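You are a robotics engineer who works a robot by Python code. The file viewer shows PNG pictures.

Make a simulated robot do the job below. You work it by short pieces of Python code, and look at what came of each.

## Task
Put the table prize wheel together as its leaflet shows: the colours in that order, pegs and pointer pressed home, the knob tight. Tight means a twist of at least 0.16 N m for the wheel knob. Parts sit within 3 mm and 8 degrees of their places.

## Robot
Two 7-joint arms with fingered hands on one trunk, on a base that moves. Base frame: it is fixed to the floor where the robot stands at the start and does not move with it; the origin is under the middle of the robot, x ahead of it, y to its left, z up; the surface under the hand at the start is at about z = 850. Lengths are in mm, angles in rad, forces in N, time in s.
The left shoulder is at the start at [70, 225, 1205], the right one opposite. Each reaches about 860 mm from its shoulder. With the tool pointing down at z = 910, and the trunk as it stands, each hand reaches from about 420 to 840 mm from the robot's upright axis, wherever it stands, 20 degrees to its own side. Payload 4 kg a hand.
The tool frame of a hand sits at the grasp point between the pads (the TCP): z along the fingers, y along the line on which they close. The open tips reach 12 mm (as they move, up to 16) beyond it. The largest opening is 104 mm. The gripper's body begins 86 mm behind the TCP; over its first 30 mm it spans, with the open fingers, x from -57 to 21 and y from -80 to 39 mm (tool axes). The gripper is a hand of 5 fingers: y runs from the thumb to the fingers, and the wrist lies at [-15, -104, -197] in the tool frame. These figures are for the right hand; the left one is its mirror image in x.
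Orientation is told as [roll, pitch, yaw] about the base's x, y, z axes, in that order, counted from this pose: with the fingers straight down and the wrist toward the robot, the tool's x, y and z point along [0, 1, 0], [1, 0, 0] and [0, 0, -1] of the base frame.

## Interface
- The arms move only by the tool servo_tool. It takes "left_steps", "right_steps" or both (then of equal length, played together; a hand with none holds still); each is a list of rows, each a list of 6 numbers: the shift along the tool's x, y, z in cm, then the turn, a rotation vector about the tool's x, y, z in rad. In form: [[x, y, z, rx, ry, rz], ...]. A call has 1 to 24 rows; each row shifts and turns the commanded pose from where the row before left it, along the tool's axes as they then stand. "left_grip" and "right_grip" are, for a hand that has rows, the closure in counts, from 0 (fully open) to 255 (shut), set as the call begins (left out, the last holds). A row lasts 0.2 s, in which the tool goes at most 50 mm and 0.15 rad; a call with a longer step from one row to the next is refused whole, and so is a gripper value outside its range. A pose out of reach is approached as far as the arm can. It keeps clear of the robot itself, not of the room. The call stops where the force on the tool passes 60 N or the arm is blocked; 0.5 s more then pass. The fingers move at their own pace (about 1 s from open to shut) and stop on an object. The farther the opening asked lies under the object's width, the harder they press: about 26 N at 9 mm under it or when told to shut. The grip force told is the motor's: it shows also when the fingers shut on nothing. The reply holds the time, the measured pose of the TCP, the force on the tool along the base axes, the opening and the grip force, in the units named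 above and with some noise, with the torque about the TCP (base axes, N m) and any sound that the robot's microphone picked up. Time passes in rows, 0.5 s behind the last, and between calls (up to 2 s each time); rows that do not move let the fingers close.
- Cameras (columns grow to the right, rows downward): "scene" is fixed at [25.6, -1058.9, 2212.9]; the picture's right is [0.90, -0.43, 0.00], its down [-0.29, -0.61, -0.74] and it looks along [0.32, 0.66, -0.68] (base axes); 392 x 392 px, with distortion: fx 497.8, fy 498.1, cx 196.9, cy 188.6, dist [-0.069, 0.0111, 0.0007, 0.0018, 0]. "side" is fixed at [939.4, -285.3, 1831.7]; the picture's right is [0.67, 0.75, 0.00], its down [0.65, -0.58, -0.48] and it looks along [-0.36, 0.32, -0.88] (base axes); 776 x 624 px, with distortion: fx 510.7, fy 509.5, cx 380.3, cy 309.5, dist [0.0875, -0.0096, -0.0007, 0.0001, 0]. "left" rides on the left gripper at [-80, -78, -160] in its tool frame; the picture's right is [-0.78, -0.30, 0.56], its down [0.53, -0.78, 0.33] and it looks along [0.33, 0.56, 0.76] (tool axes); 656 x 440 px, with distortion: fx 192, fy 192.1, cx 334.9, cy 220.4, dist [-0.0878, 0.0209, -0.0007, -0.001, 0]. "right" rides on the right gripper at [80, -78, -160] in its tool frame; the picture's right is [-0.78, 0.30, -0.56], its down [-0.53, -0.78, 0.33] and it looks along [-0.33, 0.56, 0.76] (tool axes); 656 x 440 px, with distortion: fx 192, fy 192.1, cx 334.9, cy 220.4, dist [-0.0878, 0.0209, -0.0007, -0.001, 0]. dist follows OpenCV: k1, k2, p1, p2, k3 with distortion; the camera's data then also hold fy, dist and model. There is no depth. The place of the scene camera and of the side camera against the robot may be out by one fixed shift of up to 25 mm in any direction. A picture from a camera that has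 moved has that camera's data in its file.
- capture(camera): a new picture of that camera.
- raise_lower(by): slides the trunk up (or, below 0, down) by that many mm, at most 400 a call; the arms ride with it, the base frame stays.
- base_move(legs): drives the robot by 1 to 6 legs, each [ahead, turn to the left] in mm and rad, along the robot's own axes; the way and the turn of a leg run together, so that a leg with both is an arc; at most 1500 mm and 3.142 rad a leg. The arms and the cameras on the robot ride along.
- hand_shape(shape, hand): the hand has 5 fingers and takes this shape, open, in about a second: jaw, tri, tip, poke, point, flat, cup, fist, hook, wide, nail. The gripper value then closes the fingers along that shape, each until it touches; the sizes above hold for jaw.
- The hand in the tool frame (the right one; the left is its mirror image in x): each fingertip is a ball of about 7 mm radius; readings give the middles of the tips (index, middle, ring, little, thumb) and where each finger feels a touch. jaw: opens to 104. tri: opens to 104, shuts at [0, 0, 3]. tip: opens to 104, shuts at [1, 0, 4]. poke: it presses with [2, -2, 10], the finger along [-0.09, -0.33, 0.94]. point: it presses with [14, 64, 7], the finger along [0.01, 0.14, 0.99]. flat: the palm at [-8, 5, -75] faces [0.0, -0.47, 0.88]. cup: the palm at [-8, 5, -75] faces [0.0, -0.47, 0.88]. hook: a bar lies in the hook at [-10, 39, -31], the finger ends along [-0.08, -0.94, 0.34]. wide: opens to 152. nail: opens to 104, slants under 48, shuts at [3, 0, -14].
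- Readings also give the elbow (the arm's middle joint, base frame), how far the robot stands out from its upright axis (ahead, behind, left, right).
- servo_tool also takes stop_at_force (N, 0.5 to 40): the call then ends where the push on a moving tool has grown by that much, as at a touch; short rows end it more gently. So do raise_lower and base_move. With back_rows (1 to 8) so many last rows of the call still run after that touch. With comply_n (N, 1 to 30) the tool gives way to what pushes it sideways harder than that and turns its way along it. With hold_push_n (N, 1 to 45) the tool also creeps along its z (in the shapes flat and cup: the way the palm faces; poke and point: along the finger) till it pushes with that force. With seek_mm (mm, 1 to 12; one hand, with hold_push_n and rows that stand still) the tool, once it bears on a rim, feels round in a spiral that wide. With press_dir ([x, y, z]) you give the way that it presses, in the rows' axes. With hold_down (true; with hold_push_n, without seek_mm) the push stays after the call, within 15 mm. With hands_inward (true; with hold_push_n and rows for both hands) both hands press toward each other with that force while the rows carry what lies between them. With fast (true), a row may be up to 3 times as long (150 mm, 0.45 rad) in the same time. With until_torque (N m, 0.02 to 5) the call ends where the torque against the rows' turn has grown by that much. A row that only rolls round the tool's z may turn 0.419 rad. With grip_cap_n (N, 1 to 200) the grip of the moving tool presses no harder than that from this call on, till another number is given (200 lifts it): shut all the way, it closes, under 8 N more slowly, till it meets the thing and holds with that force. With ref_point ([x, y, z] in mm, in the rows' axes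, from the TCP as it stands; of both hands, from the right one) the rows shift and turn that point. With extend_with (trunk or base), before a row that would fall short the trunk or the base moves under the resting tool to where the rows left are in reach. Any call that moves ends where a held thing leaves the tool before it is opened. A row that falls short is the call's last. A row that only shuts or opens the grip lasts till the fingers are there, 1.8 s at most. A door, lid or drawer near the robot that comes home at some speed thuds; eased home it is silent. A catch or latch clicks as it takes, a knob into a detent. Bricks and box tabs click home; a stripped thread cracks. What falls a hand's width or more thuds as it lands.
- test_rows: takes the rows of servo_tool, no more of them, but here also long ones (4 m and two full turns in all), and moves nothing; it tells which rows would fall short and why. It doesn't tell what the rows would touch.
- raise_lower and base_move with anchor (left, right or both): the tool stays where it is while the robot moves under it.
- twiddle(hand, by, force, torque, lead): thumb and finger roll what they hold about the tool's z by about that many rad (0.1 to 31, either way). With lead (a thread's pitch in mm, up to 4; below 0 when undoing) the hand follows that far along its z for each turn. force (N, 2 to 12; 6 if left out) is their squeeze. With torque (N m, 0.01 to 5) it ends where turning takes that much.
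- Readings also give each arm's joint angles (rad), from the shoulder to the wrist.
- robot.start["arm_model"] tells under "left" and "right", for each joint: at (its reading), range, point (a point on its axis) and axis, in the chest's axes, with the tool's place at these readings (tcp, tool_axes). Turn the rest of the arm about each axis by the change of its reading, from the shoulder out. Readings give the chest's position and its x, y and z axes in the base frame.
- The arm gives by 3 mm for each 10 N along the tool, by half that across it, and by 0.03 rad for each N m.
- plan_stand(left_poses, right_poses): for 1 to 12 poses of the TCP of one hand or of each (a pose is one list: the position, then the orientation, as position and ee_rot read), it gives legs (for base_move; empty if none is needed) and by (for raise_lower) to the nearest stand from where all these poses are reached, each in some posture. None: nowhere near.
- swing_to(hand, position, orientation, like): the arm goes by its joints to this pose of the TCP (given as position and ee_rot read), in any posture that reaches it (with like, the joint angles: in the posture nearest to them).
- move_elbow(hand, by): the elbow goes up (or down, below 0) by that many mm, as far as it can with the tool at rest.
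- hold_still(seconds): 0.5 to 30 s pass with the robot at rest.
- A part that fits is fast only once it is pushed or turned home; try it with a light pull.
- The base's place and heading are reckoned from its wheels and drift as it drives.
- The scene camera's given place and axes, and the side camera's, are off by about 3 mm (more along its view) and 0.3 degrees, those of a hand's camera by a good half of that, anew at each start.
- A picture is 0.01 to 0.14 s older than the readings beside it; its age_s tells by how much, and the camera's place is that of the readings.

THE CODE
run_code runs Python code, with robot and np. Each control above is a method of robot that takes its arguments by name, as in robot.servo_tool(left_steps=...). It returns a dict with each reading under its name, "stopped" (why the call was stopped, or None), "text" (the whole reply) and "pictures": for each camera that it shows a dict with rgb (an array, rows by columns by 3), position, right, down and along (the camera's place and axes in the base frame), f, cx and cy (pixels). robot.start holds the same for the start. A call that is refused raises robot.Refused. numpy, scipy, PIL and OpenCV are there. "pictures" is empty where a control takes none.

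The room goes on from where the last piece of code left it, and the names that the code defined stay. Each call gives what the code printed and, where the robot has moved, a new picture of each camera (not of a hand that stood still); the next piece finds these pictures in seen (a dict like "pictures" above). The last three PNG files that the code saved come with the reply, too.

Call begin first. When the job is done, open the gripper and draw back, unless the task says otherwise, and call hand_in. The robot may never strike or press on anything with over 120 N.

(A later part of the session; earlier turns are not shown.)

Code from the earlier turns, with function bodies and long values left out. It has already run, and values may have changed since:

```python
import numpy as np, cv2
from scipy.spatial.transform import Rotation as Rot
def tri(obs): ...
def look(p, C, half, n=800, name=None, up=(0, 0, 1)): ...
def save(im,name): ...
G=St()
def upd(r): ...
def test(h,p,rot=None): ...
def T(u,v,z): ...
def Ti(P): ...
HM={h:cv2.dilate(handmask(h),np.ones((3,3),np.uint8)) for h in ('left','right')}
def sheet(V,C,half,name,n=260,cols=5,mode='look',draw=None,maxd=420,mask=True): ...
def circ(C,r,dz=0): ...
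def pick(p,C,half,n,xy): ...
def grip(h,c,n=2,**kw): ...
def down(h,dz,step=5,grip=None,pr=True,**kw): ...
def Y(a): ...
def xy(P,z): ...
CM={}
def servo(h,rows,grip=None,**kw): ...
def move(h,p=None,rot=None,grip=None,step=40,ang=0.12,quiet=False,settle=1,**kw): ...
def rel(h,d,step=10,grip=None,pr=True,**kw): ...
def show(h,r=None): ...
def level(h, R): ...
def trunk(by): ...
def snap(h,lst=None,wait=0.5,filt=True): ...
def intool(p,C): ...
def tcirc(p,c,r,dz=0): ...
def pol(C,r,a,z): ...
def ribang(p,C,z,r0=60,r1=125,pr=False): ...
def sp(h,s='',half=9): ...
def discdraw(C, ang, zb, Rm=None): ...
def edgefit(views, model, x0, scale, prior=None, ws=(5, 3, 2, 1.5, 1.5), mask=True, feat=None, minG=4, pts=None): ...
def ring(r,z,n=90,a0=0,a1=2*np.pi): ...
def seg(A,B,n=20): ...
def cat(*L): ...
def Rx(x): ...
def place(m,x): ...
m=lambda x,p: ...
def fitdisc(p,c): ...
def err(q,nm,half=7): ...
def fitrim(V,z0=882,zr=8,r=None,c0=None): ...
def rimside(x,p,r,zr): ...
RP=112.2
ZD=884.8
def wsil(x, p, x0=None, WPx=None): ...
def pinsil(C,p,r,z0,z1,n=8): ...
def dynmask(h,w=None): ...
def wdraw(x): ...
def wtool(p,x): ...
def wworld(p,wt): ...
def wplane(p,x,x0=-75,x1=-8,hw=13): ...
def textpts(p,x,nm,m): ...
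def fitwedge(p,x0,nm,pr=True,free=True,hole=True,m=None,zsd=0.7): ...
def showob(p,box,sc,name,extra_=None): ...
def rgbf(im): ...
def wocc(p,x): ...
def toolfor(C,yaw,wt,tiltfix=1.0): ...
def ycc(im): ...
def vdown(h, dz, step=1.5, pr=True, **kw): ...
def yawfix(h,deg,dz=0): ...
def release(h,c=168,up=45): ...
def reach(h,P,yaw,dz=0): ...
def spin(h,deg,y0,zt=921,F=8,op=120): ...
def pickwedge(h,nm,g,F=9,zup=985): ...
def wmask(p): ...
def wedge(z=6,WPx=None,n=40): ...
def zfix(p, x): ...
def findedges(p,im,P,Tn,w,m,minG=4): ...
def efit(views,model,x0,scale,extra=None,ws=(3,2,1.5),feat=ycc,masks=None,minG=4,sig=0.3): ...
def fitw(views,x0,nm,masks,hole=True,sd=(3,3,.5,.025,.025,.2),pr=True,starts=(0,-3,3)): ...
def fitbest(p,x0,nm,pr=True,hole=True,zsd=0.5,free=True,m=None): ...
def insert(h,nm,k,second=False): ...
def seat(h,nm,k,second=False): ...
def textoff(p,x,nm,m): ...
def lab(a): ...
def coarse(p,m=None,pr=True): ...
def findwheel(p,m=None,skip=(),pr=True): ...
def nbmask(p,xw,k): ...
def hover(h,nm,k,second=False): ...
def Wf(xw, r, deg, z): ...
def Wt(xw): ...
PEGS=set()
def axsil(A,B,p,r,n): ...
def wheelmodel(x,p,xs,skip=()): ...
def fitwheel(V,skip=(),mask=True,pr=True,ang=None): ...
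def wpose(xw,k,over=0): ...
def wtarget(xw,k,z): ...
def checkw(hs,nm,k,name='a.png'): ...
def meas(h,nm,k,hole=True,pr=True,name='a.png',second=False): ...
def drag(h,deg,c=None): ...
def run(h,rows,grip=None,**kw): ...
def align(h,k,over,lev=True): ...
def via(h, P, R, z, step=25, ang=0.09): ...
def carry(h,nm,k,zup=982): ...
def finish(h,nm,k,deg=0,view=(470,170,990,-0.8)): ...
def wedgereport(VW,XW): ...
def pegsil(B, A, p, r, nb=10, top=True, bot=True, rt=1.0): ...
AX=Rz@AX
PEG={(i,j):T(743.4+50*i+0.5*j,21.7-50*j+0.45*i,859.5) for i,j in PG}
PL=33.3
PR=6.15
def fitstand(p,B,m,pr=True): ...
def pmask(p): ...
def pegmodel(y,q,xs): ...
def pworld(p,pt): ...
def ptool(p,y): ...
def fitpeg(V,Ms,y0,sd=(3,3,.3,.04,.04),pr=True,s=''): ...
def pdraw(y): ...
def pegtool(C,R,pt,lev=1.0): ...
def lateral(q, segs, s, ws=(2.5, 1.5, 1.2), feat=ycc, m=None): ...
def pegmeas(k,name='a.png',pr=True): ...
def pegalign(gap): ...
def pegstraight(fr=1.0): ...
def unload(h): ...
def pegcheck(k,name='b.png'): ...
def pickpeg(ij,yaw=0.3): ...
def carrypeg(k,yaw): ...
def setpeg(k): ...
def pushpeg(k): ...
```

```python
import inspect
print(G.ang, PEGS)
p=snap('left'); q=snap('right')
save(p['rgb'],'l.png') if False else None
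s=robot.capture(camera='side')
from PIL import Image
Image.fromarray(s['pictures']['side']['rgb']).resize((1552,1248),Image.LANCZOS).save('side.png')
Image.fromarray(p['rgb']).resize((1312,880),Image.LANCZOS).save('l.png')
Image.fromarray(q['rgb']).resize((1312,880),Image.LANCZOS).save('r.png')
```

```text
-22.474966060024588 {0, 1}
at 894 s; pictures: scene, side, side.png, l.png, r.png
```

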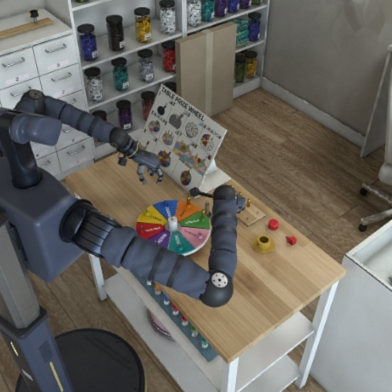

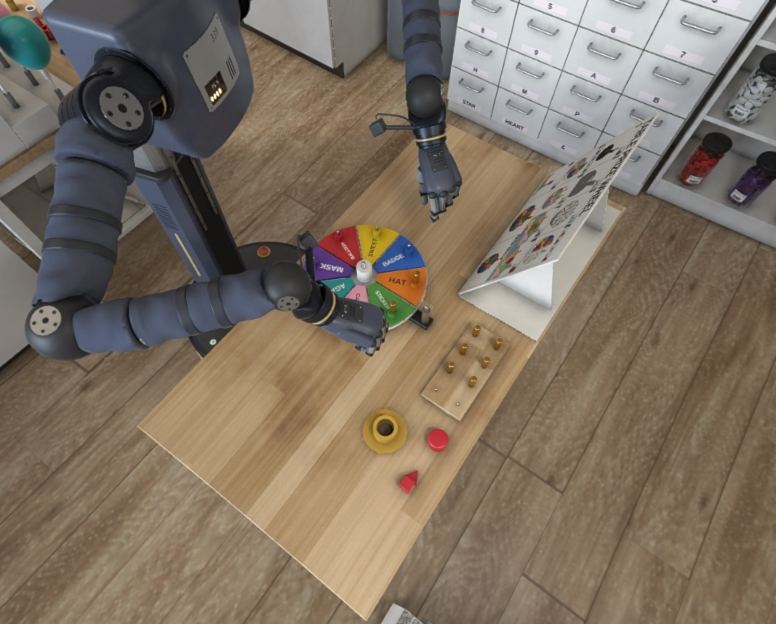

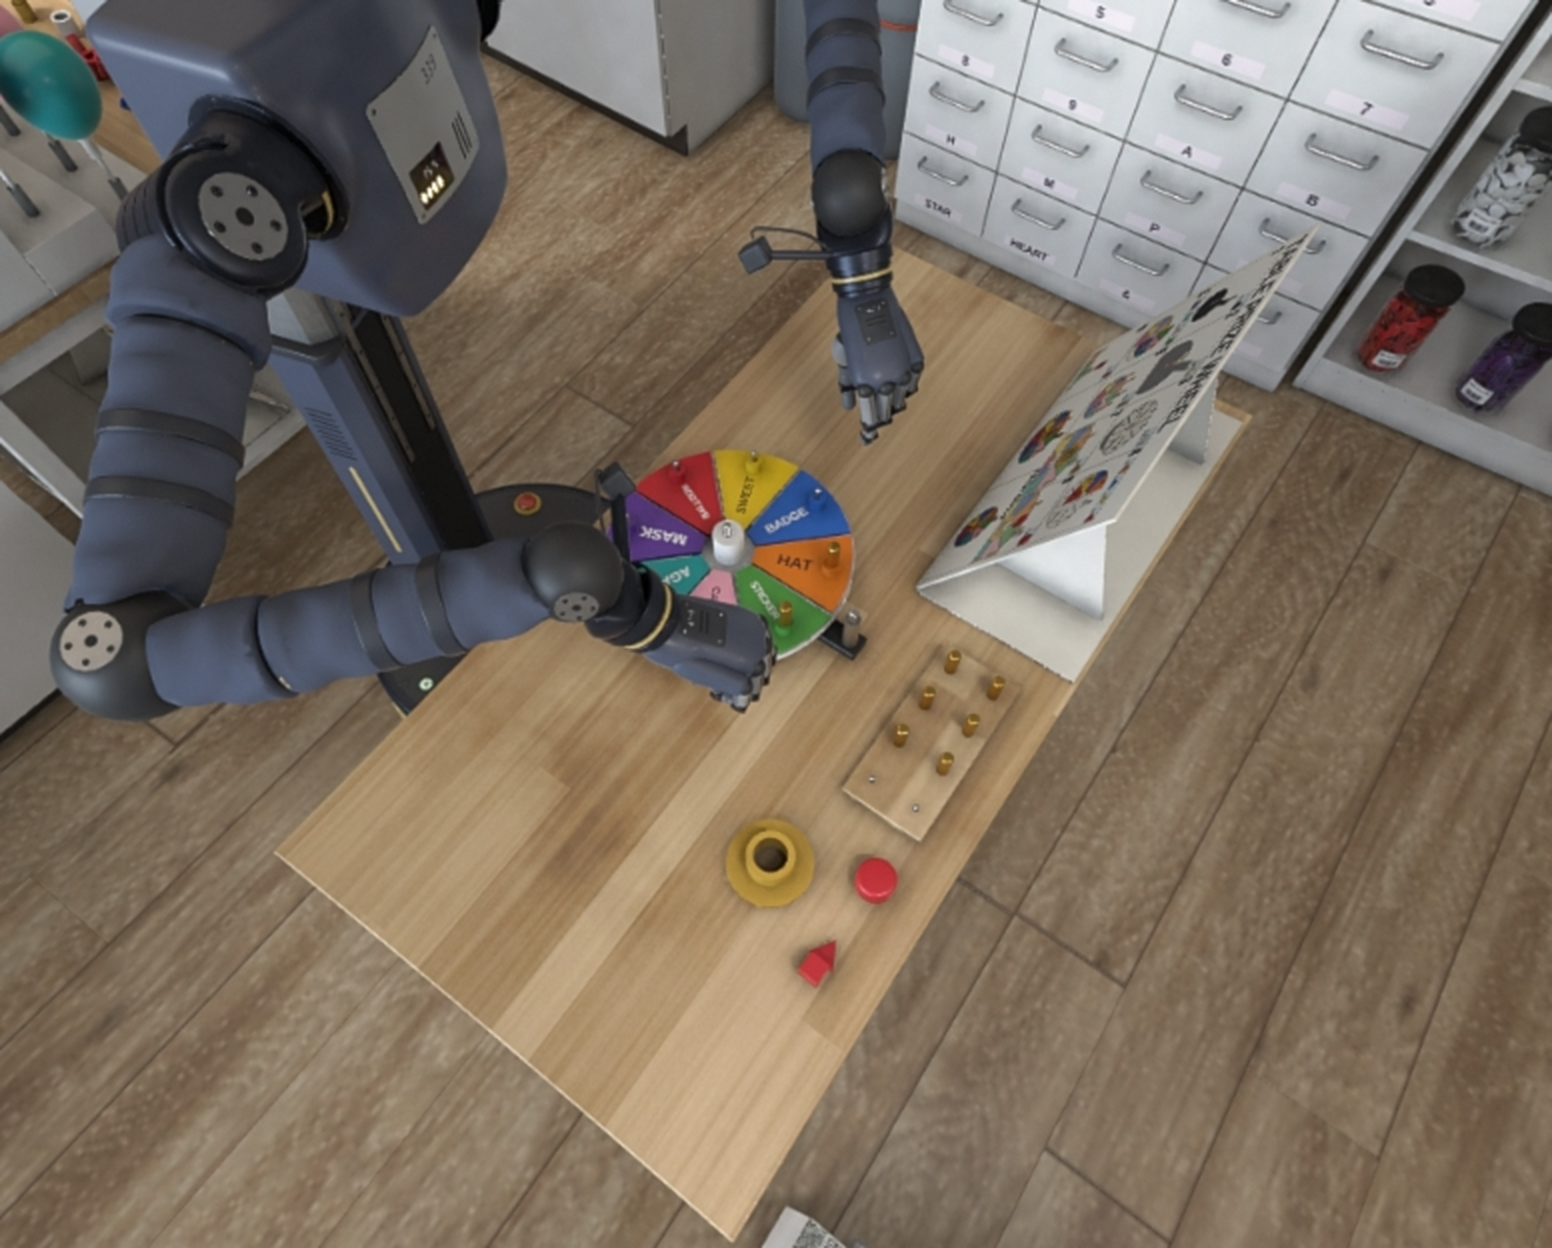

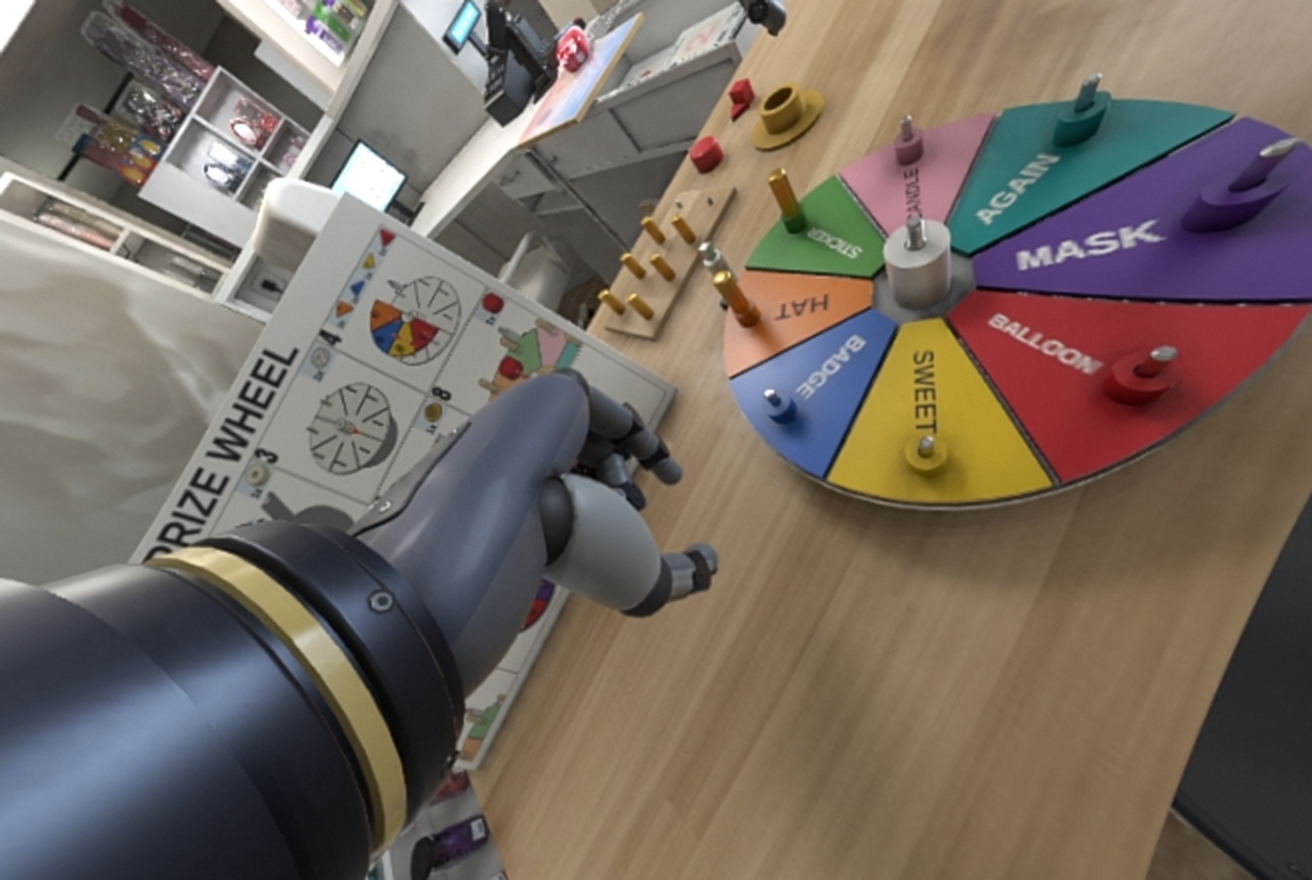

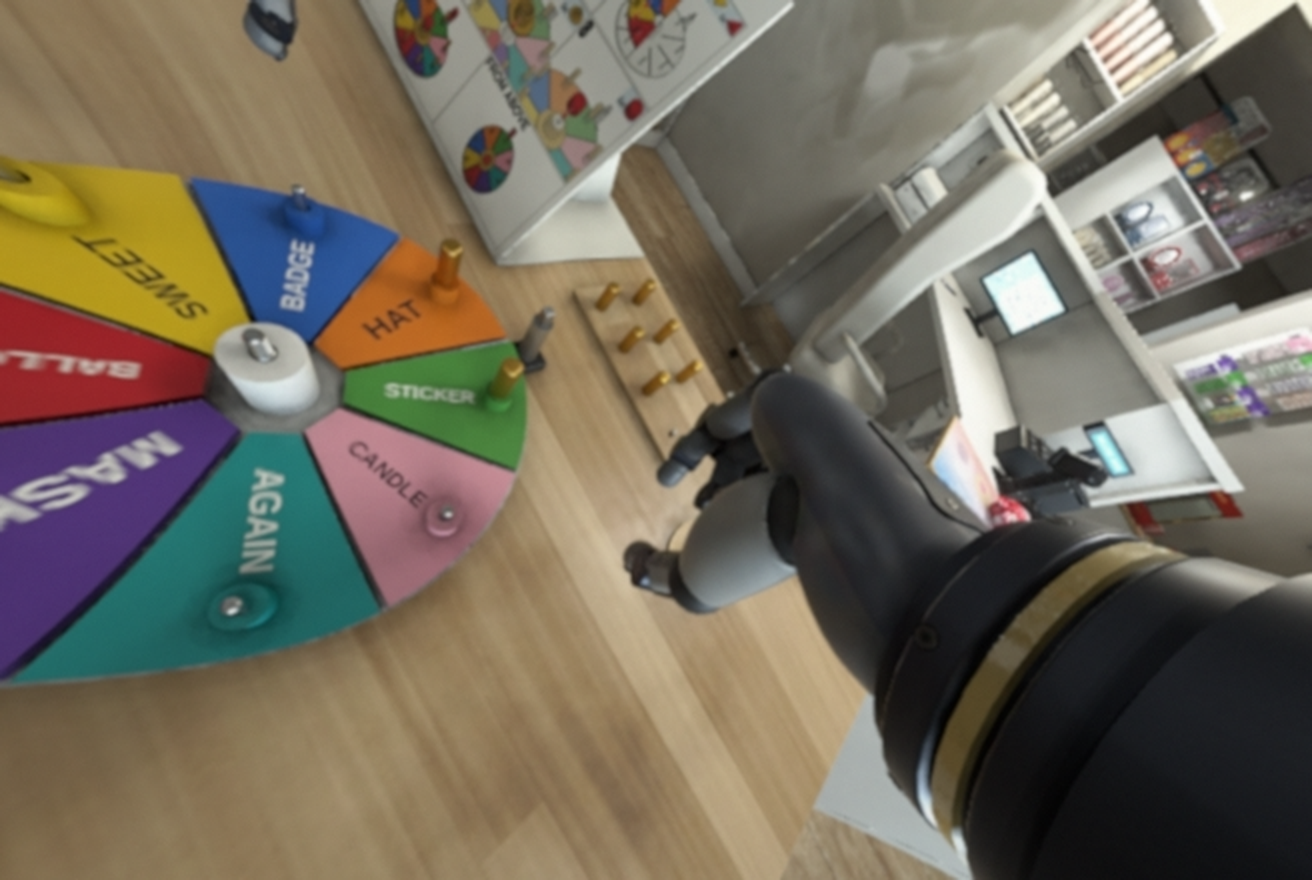

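```python
pickpeg((0,2)); carrypeg(7,0.8); d=pegmeas(7)
```

```text
peg at [ 1.04 -0.55] (28, 28, 0.11)
peg at [-0.11  0.62] (37, 38, 0.13)
in tool [ 0.62  0.55 23.68]
peg at [-0.35 -0.14] (37, 38, 0.13)
in tool [-0.77  0.05 23.5 ]
 peg [744.39 -80.07 879.46] tilt [-11.  -6.] ((28, 29, 0.14), 'ycc') tool [-1.49 -0.86 23.5 ] axis [19.  3.]
right uvz [744.  -78.2 903. ] cmd [744.8 -78.6 903. ] rot [0.007, -0.003, 0.299] F [0.09, 0.02, -0.37] T [0.0, -0.02, 0.02] w 7.8 gf 8.3 stop: None
   >> right_touch: [[0.3, 6.0, 4.4], -, -, -, [-0.2, -7.4, 2.9]]
wheel [485.36 -15.58 884.97] ang -22.45 tilt [-4.  1.] (201, 210, 0.21) 26
wheel [483.47 -15.62 884.88] ang -22.34 tilt [-3.  2.] (187, 198, 0.2) 26
 peg [ 525.97 -119.28  936.85] tilt [-14.   3.] ((29, 29, 0.1), 'ycc') tool [-1.53 -1.57 23.48] axis [ 5. 19.]
  off uv [-2.63 -0.26] (own [-2.51 -0.21] side -2.56 vs -2.38 (20, 20, 0.06) (26, 26, 0.17) ) gap 11.3
at 914 s; pictures: scene, right, side, a.png
```

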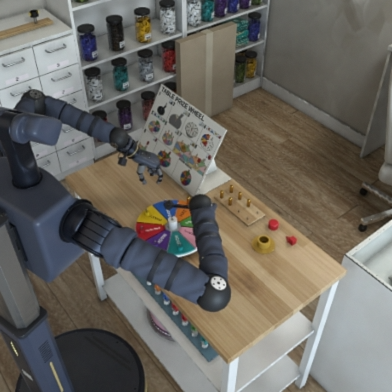

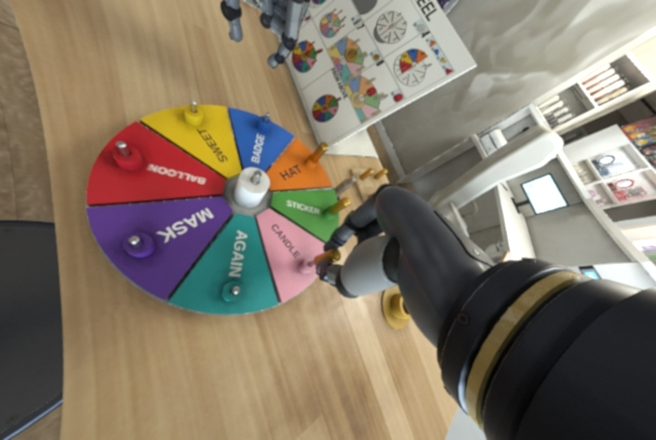

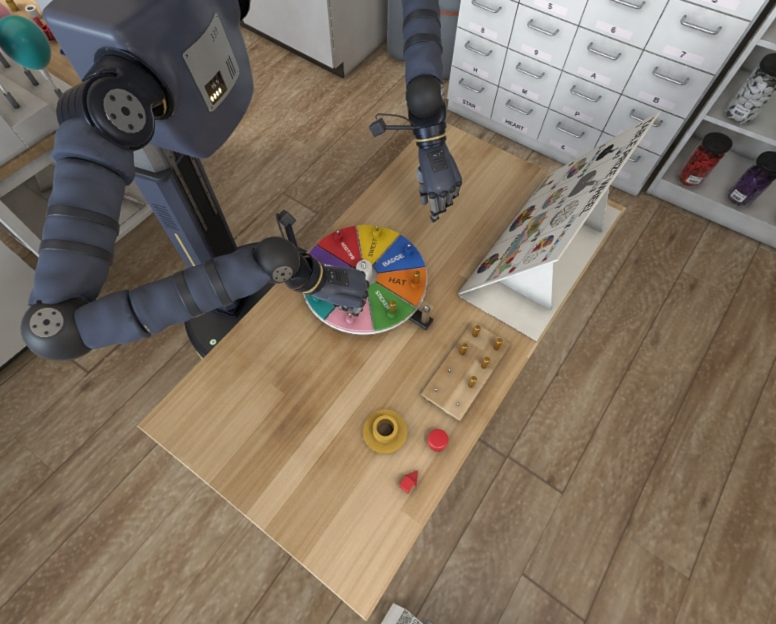

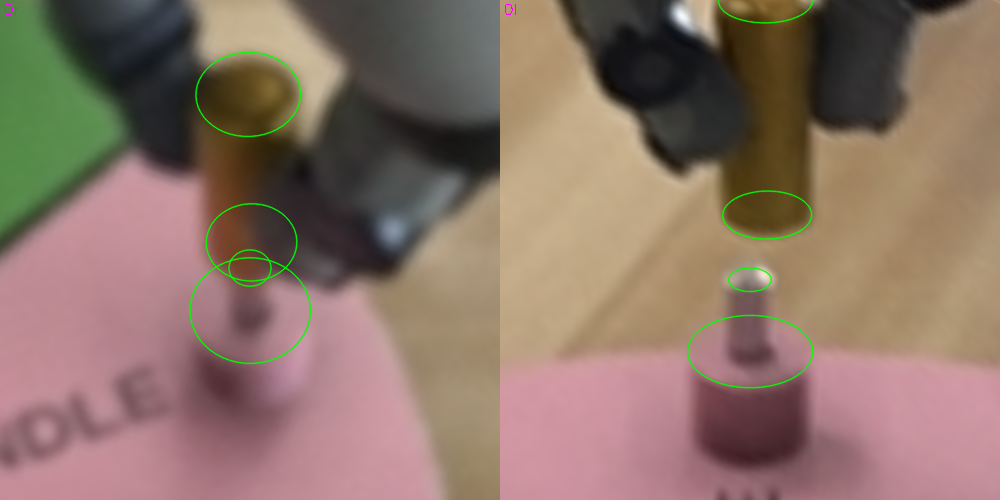

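```python
print(setpeg(7)); move('right',T(600,-170,990),Y(0.6),quiet=True); findwheel(snap('left')); pegcheck(7)
```

```text
off uv [-2.59 -0.31] (own [-2.53 -0.28] side -2.53 vs -2.43 (20, 20, 0.06) (26, 26, 0.18) ) gap 11.3
  off uv [ 0.02 -0.35] (own [ 0.13 -0.3 ] side -0.16 vs -0.00 (20, 20, 0.08) (26, 26, 0.19) ) gap 3.5
  tilt [-15.97   6.19]
right uvz [ 528.2 -116.8  943.8] cmd [ 528.4 -117.1  942.7] rot [0.0, -0.006, 0.797] F [0.4, -0.2, 2.8] T [0.03, 0.0, -0.01] w 8.3 gf 8.7 stop: None
   >> right_touch: [[-1.0, 4.3, 4.0], -, -, -, [-0.2, -7.4, 2.7]]
wheel [484.28 -15.03 886.16] ang -22.42 tilt [ 7. 10.] (201, 209, 0.21) 26
wheel [483.38 -15.48 884.78] ang -22.31 tilt [ 7. 12.] (186, 198, 0.2) 26
 peg [ 528.15 -119.01  921.69] tilt [-9. 21.] ((29, 30, 0.11), 'ycc') tool [-1.22 -1.59 23.49] axis [-13.  25.]
  off uv [ 0.21 -0.16] (own [ 0.46 -0.05] side 0.04 vs 0.40 (20, 20, 0.06) (24, 26, 0.17) ) gap -3.5
right uvz [ 528.5 -116.2  941.9] cmd [ 528.5 -116.2  941.9] rot [0.0, -0.006, 0.797] F [-0.6, 0.3, 0.7] T [-0.03, -0.01, 0.01] w 0.1 gf 9.7 stop: stopped in row 1 (right hand): the held thing left the tool; the commanded pose is now the measured one
  push [(942.0, 0.7, 4.1, ''), (941.9, -0.0, 0.1, '')]
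0
coarse -20.0
wheel [483.11 -15.91 884.84] ang -20.42 tilt [-3.  5.] (198, 213, 0.2) 29
wheel [483.56 -15.44 884.5 ] ang -20.39 tilt [-3.  9.] (124, 134, 0.3) 24
wheel [483.12 -15.81 884.89] ang -20.41 tilt [-2.  5.] (190, 197, 0.19) 26
peg 7 vs home [ 2.48 -0.57 -0.35] tilt [-3. 20.] (39, 76, 0.5)
at 929 s; pictures: scene, right, side, a.png, b.png
```

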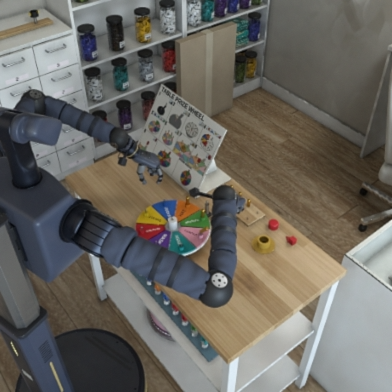

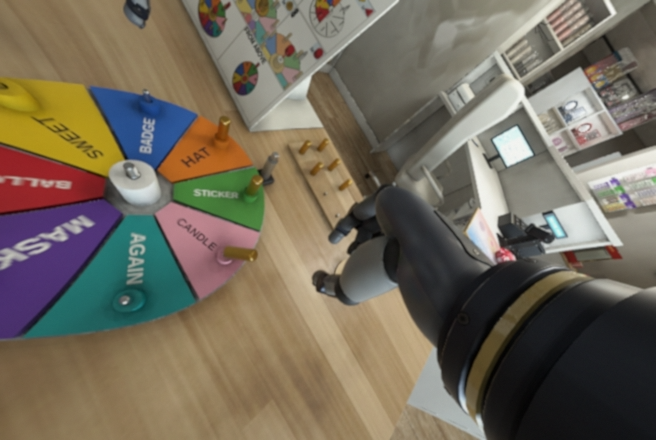

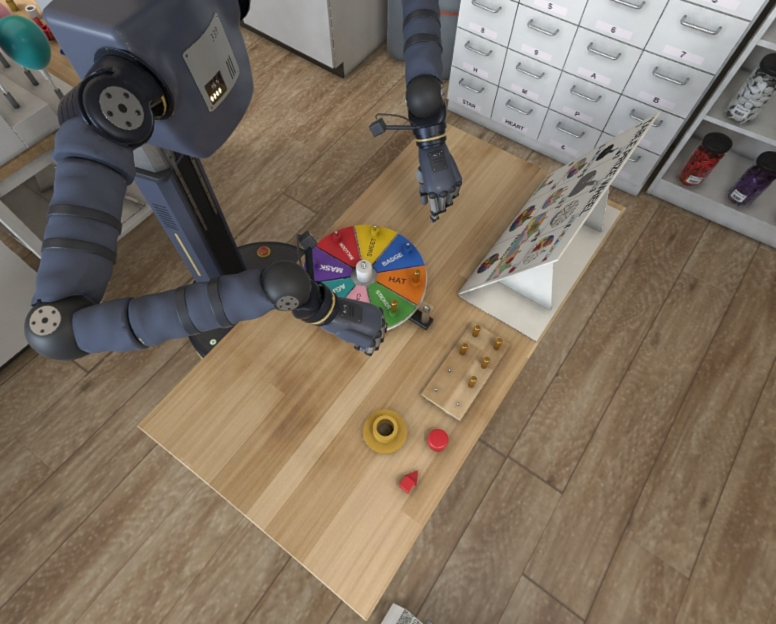

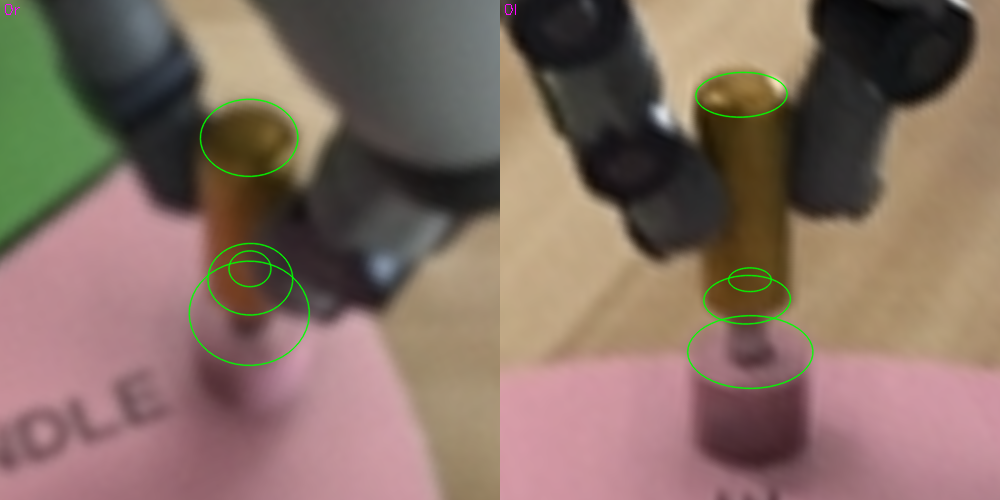

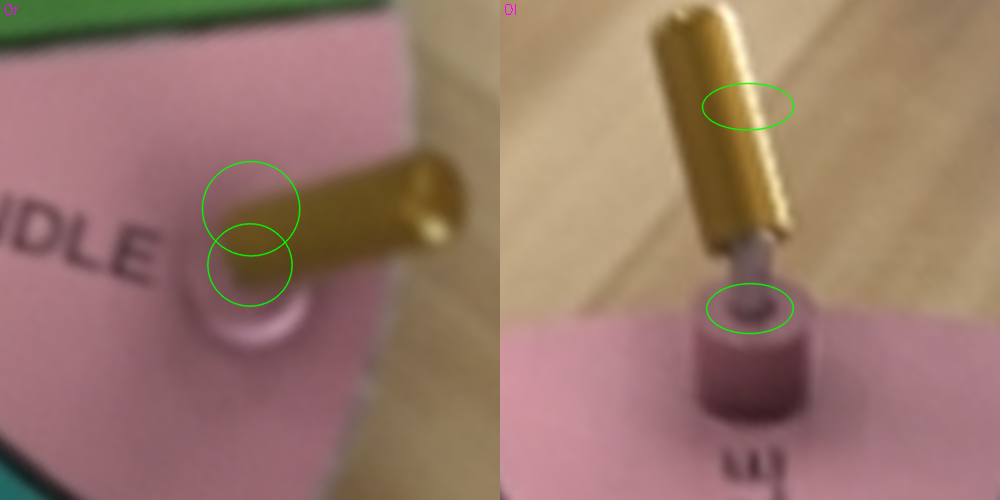

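```python
PEGS.discard(7)
pr_=snap('right'); pl_=snap('left')
xw=fitwheel([pr_],skip=(7,)); xl=fitwheel([pl_],skip=(7,)); pl_['position']=pl_['position']+xw[:3]-xl[:3]
Ct=Wf(xw,RP,45*7,40.3); print(Ti(Ct))
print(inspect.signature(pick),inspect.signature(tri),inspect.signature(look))
VV=[pr_,pl_]
move('right',T(640,-190,985),Y(0.2),quiet=True); q=snap('right'); x2=fitwheel([q],skip=(7,)); q['position']=q['position']+xw[:3]-x2[:3]; VV.append(q)
move('right',T(560,-200,985),Y(0.3),quiet=True); q=snap('right'); x2=fitwheel([q],skip=(7,)); q['position']=q['position']+xw[:3]-x2[:3]; VV.append(q)
move('right',T(600,-140,1000),Y(1.3),quiet=True); q=snap('right'); x2=fitwheel([q],skip=(7,)); q['position']=q['position']+xw[:3]-x2[:3]; VV.append(q)
sheet(VV,Ct+[0,0,10],40,'a.png',n=500,cols=3,mask=False,maxd=600)
for q in VV: print(Ti(q['position']))
```

```text
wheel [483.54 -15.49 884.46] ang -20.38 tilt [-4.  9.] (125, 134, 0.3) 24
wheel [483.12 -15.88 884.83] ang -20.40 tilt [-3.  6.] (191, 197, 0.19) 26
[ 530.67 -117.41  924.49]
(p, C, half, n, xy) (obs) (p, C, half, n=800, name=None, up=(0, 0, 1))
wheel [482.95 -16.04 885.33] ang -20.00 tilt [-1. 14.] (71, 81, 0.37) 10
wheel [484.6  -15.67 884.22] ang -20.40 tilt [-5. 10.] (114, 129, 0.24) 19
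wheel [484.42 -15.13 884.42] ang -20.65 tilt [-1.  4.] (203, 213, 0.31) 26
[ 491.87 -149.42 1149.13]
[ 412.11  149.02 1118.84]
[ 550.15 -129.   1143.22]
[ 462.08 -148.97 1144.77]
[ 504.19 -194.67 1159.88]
at 936 s; pictures: scene, right, side, a.png
```

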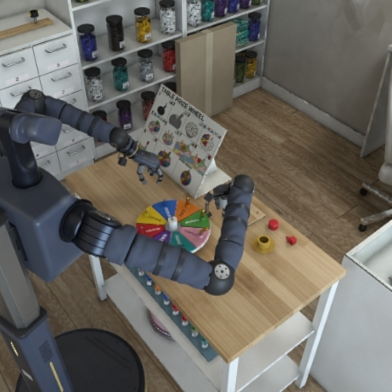

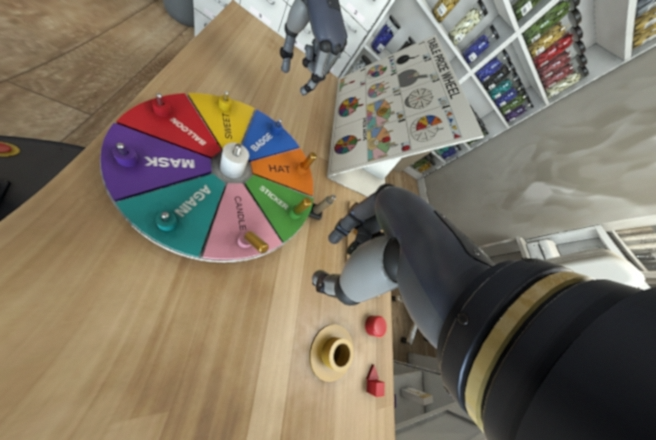

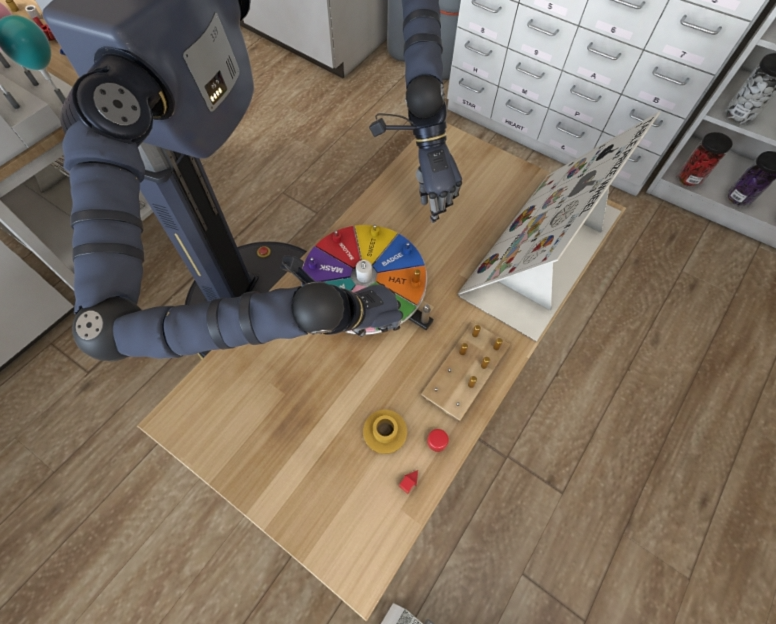

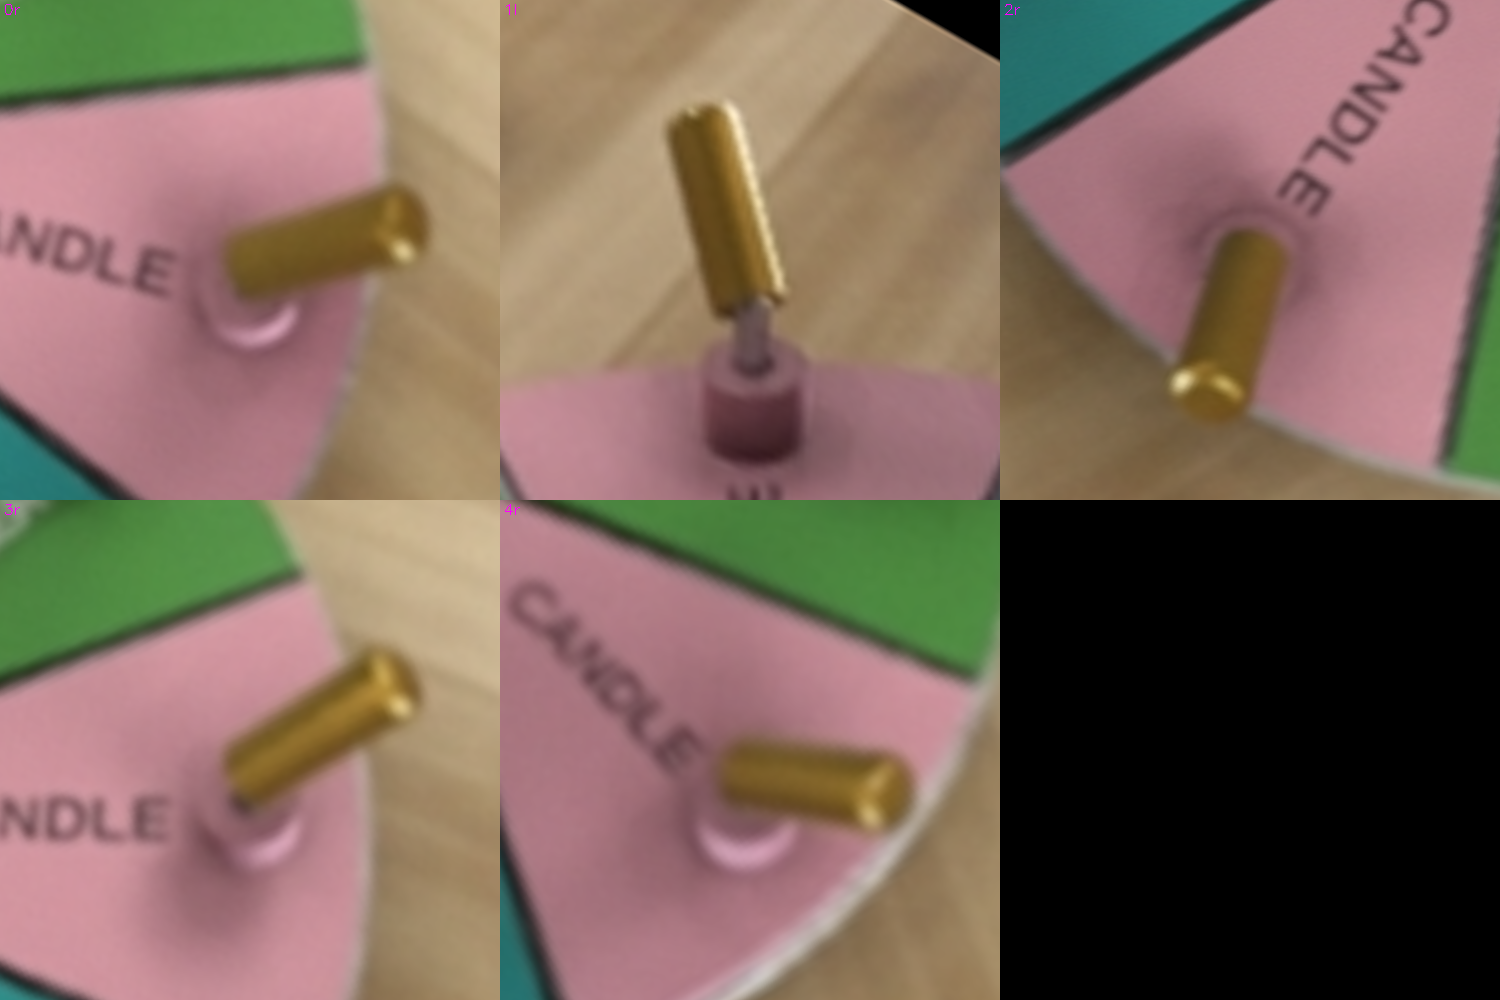

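```python
Cc=Ct+[0,0,10]
tops=[(402,221),(702-500,117),(1208-1000,395),(390,682-500),(883-500,792-500)]
bots=[(240,262),(752-500,303),(1252-1000,245),(243,778-500),(732-500,765-500)]
try:
    ob=[(q,pick(q,Cc,40,500,t)) for q,t in zip(VV,tops)]; A=tri(ob); print(A)
    ob=[(q,pick(q,Cc,40,500,t)) for q,t in zip(VV,bots)]; B=tri(ob); print(B)
except Exception as e: print(e)
print(PL,PR)
```

```text
setting an array element with a sequence. The requested array has an inhomogeneous shape after 1 dimensions. The detected shape was (2,) + inhomogeneous part.
33.3 6.15
at 936 s; pictures: none, as the robot has not moved
```

```python
def lookray(p,C,half,n,xy_):
    a=np.array(C)-p['position']; L=np.linalg.norm(a); a/=L; r=np.cross(a,[0,0,1]); r/=np.linalg.norm(r); d=np.cross(a,r)
    X=np.array(C)+r*((xy_[0]+.5)*2/n-1)*half+d*((xy_[1]+.5)*2/n-1)*half; v=X-p['position']; return p['position'],v/np.linalg.norm(v)
def tri2(R_):
    M=sum(np.eye(3)-np.outer(v,v) for o,v in R_); b=sum((np.eye(3)-np.outer(v,v))@o for o,v in R_); X=np.linalg.solve(M,b)
    return X,[round(float(np.linalg.norm(np.cross(X-o,v))),1) for o,v in R_]
A,e=tri2([lookray(q,Cc,40,500,t) for q,t in zip(VV,tops)]); print(Ti(A),e)
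B,e=tri2([lookray(q,Cc,40,500,t) for q,t in zip(VV,bots)]); print(Ti(B),e)
ax=(A-B)/np.linalg.norm(A-B); print(np.linalg.norm(A-B),Ti(ax))
rv=np.cross([0,0,1],ax); rv=rv/np.linalg.norm(rv)*np.arccos(ax[2])
y0=np.r_[B,rv[:2]]
def modt(y,q,xs):
    P,Tn=pegmodel(y,q,xs); return P[:38],Tn[:38]
yt=efit(VV,modt,y0,[1,1,1,.01,.01],lambda y:(y-y0)/np.array([3,3,3,.1,.1]),(3,2,1.5),ycc,[HM[q['hand']] for q in VV]); print(G.fit)
axt=Rot.from_rotvec([yt[3],yt[4],0]).apply([0,0,1]); print(Ti(yt[:3]),Ti(axt),np.degrees(np.arccos(axt[2])),np.arctan2(Ti(axt)[1],Ti(axt)[0]))
sheet(VV,Ct+[0,0,10],40,'a.png',n=500,cols=3,mask=False,maxd=600,draw=pdraw(yt)+[circ(Ct,3)])
```

```text
[ 546.6  -134.33  946.19] [0.2, 0.4, 0.8, 0.7, 0.5]
[ 529.12 -116.28  925.17] [0.6, 0.6, 0.3, 0.9, 1.1]
32.75914291198311 [ 0.53 -0.55  0.64]
(183, 190, 0.23)
[ 530.98 -117.53  922.35] [ 0.5  -0.52  0.69] 46.09376973130627 -0.8030227296811301
at 936 s; pictures: a.png
```

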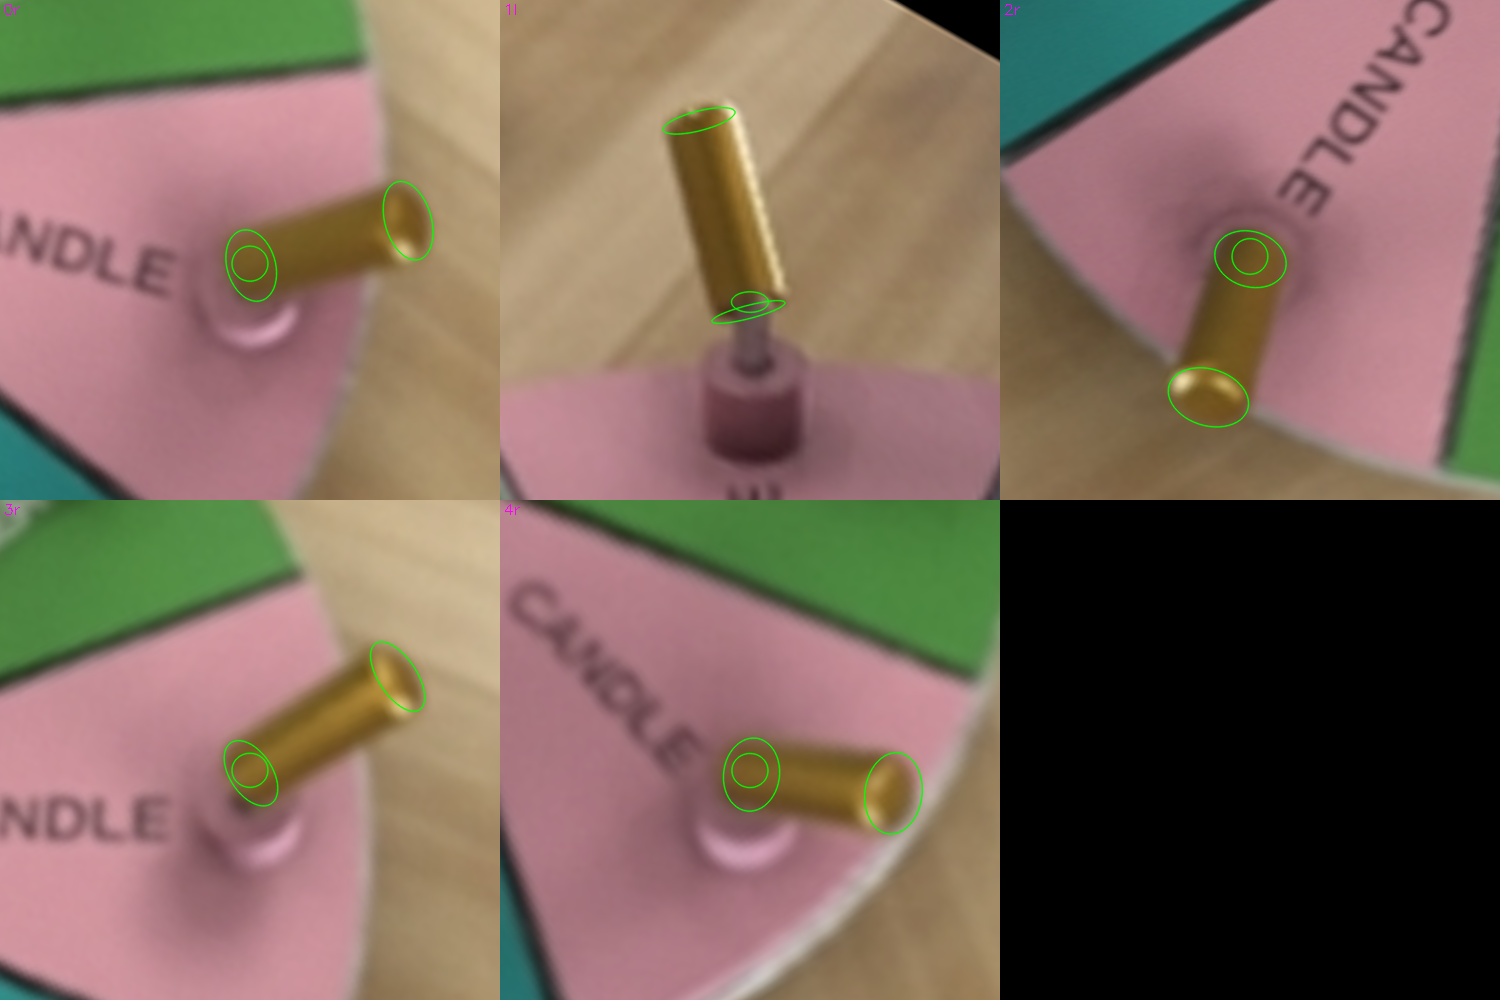

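```python
h='right'
az=np.arctan2(Ti(axt)[1],Ti(axt)[0]); yaw=az+np.pi/2
Rt=Rot.from_rotvec([yt[3],yt[4],0]).as_matrix()@Y(yaw)
Pg=yt[:3]+axt*23.5
print(yaw,Ti(Pg),[Ti(Rt[:,i]) for i in range(3)])
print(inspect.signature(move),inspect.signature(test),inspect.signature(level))
print(test(h,Pg+axt*60,Rt)); print(test(h,Pg,Rt))
```

```text
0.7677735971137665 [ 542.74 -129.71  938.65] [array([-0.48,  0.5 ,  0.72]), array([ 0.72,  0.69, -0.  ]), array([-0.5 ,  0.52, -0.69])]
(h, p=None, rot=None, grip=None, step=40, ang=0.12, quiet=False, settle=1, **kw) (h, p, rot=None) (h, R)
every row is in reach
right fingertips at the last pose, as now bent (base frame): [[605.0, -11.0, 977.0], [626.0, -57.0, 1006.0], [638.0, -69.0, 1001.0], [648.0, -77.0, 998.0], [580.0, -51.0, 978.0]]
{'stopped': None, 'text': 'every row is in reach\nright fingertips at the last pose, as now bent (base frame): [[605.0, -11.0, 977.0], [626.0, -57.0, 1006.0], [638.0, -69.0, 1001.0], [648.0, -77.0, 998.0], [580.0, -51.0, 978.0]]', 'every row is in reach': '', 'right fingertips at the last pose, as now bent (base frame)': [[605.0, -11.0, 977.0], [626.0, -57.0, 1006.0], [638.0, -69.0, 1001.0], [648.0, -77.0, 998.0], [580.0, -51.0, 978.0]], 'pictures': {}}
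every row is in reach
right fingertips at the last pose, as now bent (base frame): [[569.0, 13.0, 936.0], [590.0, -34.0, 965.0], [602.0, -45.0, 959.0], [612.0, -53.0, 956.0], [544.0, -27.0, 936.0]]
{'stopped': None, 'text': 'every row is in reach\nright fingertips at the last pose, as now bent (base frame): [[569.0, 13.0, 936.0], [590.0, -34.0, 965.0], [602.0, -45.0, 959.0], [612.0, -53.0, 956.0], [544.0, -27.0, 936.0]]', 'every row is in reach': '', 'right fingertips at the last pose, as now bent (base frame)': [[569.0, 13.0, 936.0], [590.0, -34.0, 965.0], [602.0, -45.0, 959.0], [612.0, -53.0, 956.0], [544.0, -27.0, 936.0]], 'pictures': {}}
at 936 s; pictures: scene, side
```

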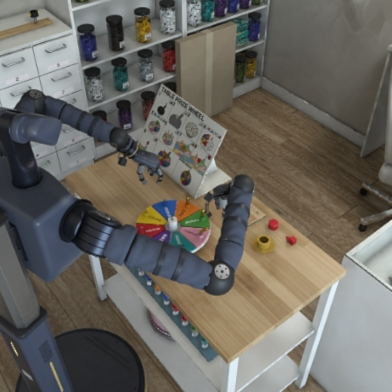

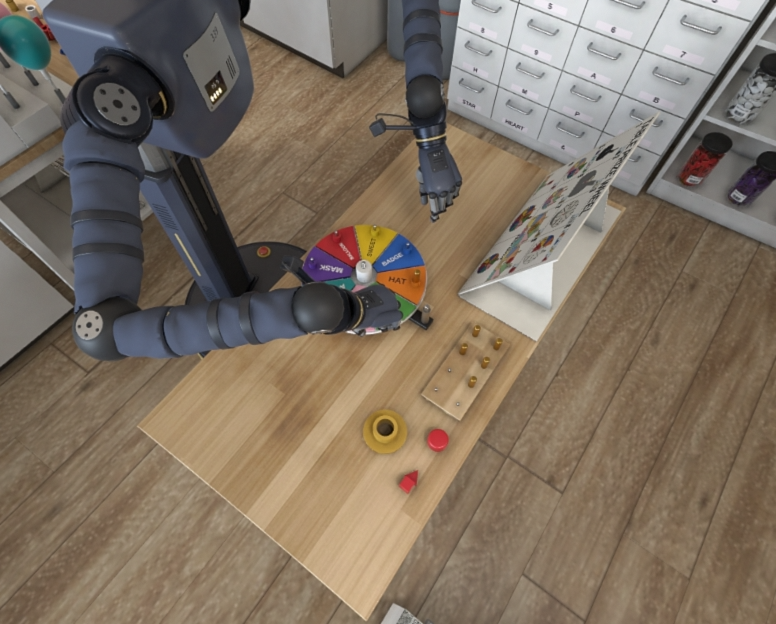

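```python
move(h,Pg+axt*65,Rt,grip=183,step=15,ang=0.08,quiet=True); level(h,Rt)
move(h,Pg+axt*27,Rt,step=6,quiet=True); show(h)
def tmeas(name='a.png'):
    p=snap('right'); pl=snap('left',wait=0); m=wmask(p)
    x1=fitwheel([p],skip=(7,),mask=m); xl=fitwheel([pl],skip=(7,)); pl['position']=pl['position']+x1[:3]-xl[:3]
    y0=np.r_[yt[:3]+Wf(x1,RP,45*7,40.3)-Ct,yt[3:]]
    y=efit([p],modt,y0,[1,1,1,.01,.01],lambda y:(y-y0)/np.array([1,1,1,.02,.02]),(3,2,1.5),ycc,[m]); print(G.fit)
    a=Rot.from_rotvec([y[3],y[4],0]).apply([0,0,1]); print('foot',Ti(y[:3]),'axis',Ti(a),'grip pt in tool',intool(p,y[:3]+a*20),'axis in tool',p['tR'].T@a, 'prior', intool(p,y0[:3]+axt*20))
    save(np.hstack([sheet([q],y[:3]+a*15,40,None,n=600,mask=False,maxd=600,draw=pdraw(y)) for q in (p,pl)]),name)
    return p,y,a
p,y,a=tmeas()
```

```text
right uvz [ 557.5 -144.   957. ] cmd [ 556.6 -143.8  957.3] rot [0.796, 0.002, 0.77] F [0.3, -0.1, -0.1] T [0.0, -0.02, -0.01] w 28.5 gf 0.0 stop: None
wheel [483.58 -15.24 884.44] ang -20.28 tilt [-1.  3.] (198, 208, 0.2) 19
wheel [483.15 -15.85 884.77] ang -20.41 tilt [-3.  6.] (193, 198, 0.2) 26
(26, 26, 0.12)
foot [ 530.72 -116.73  922.67] axis [ 0.5  -0.52  0.69] grip pt in tool [ 1.32  0.   30.99] axis in tool [-0.01 -0.   -1.  ] prior [ 0.74 -0.16 30.75]
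at 942 s; pictures: scene, right, side, a.png
```

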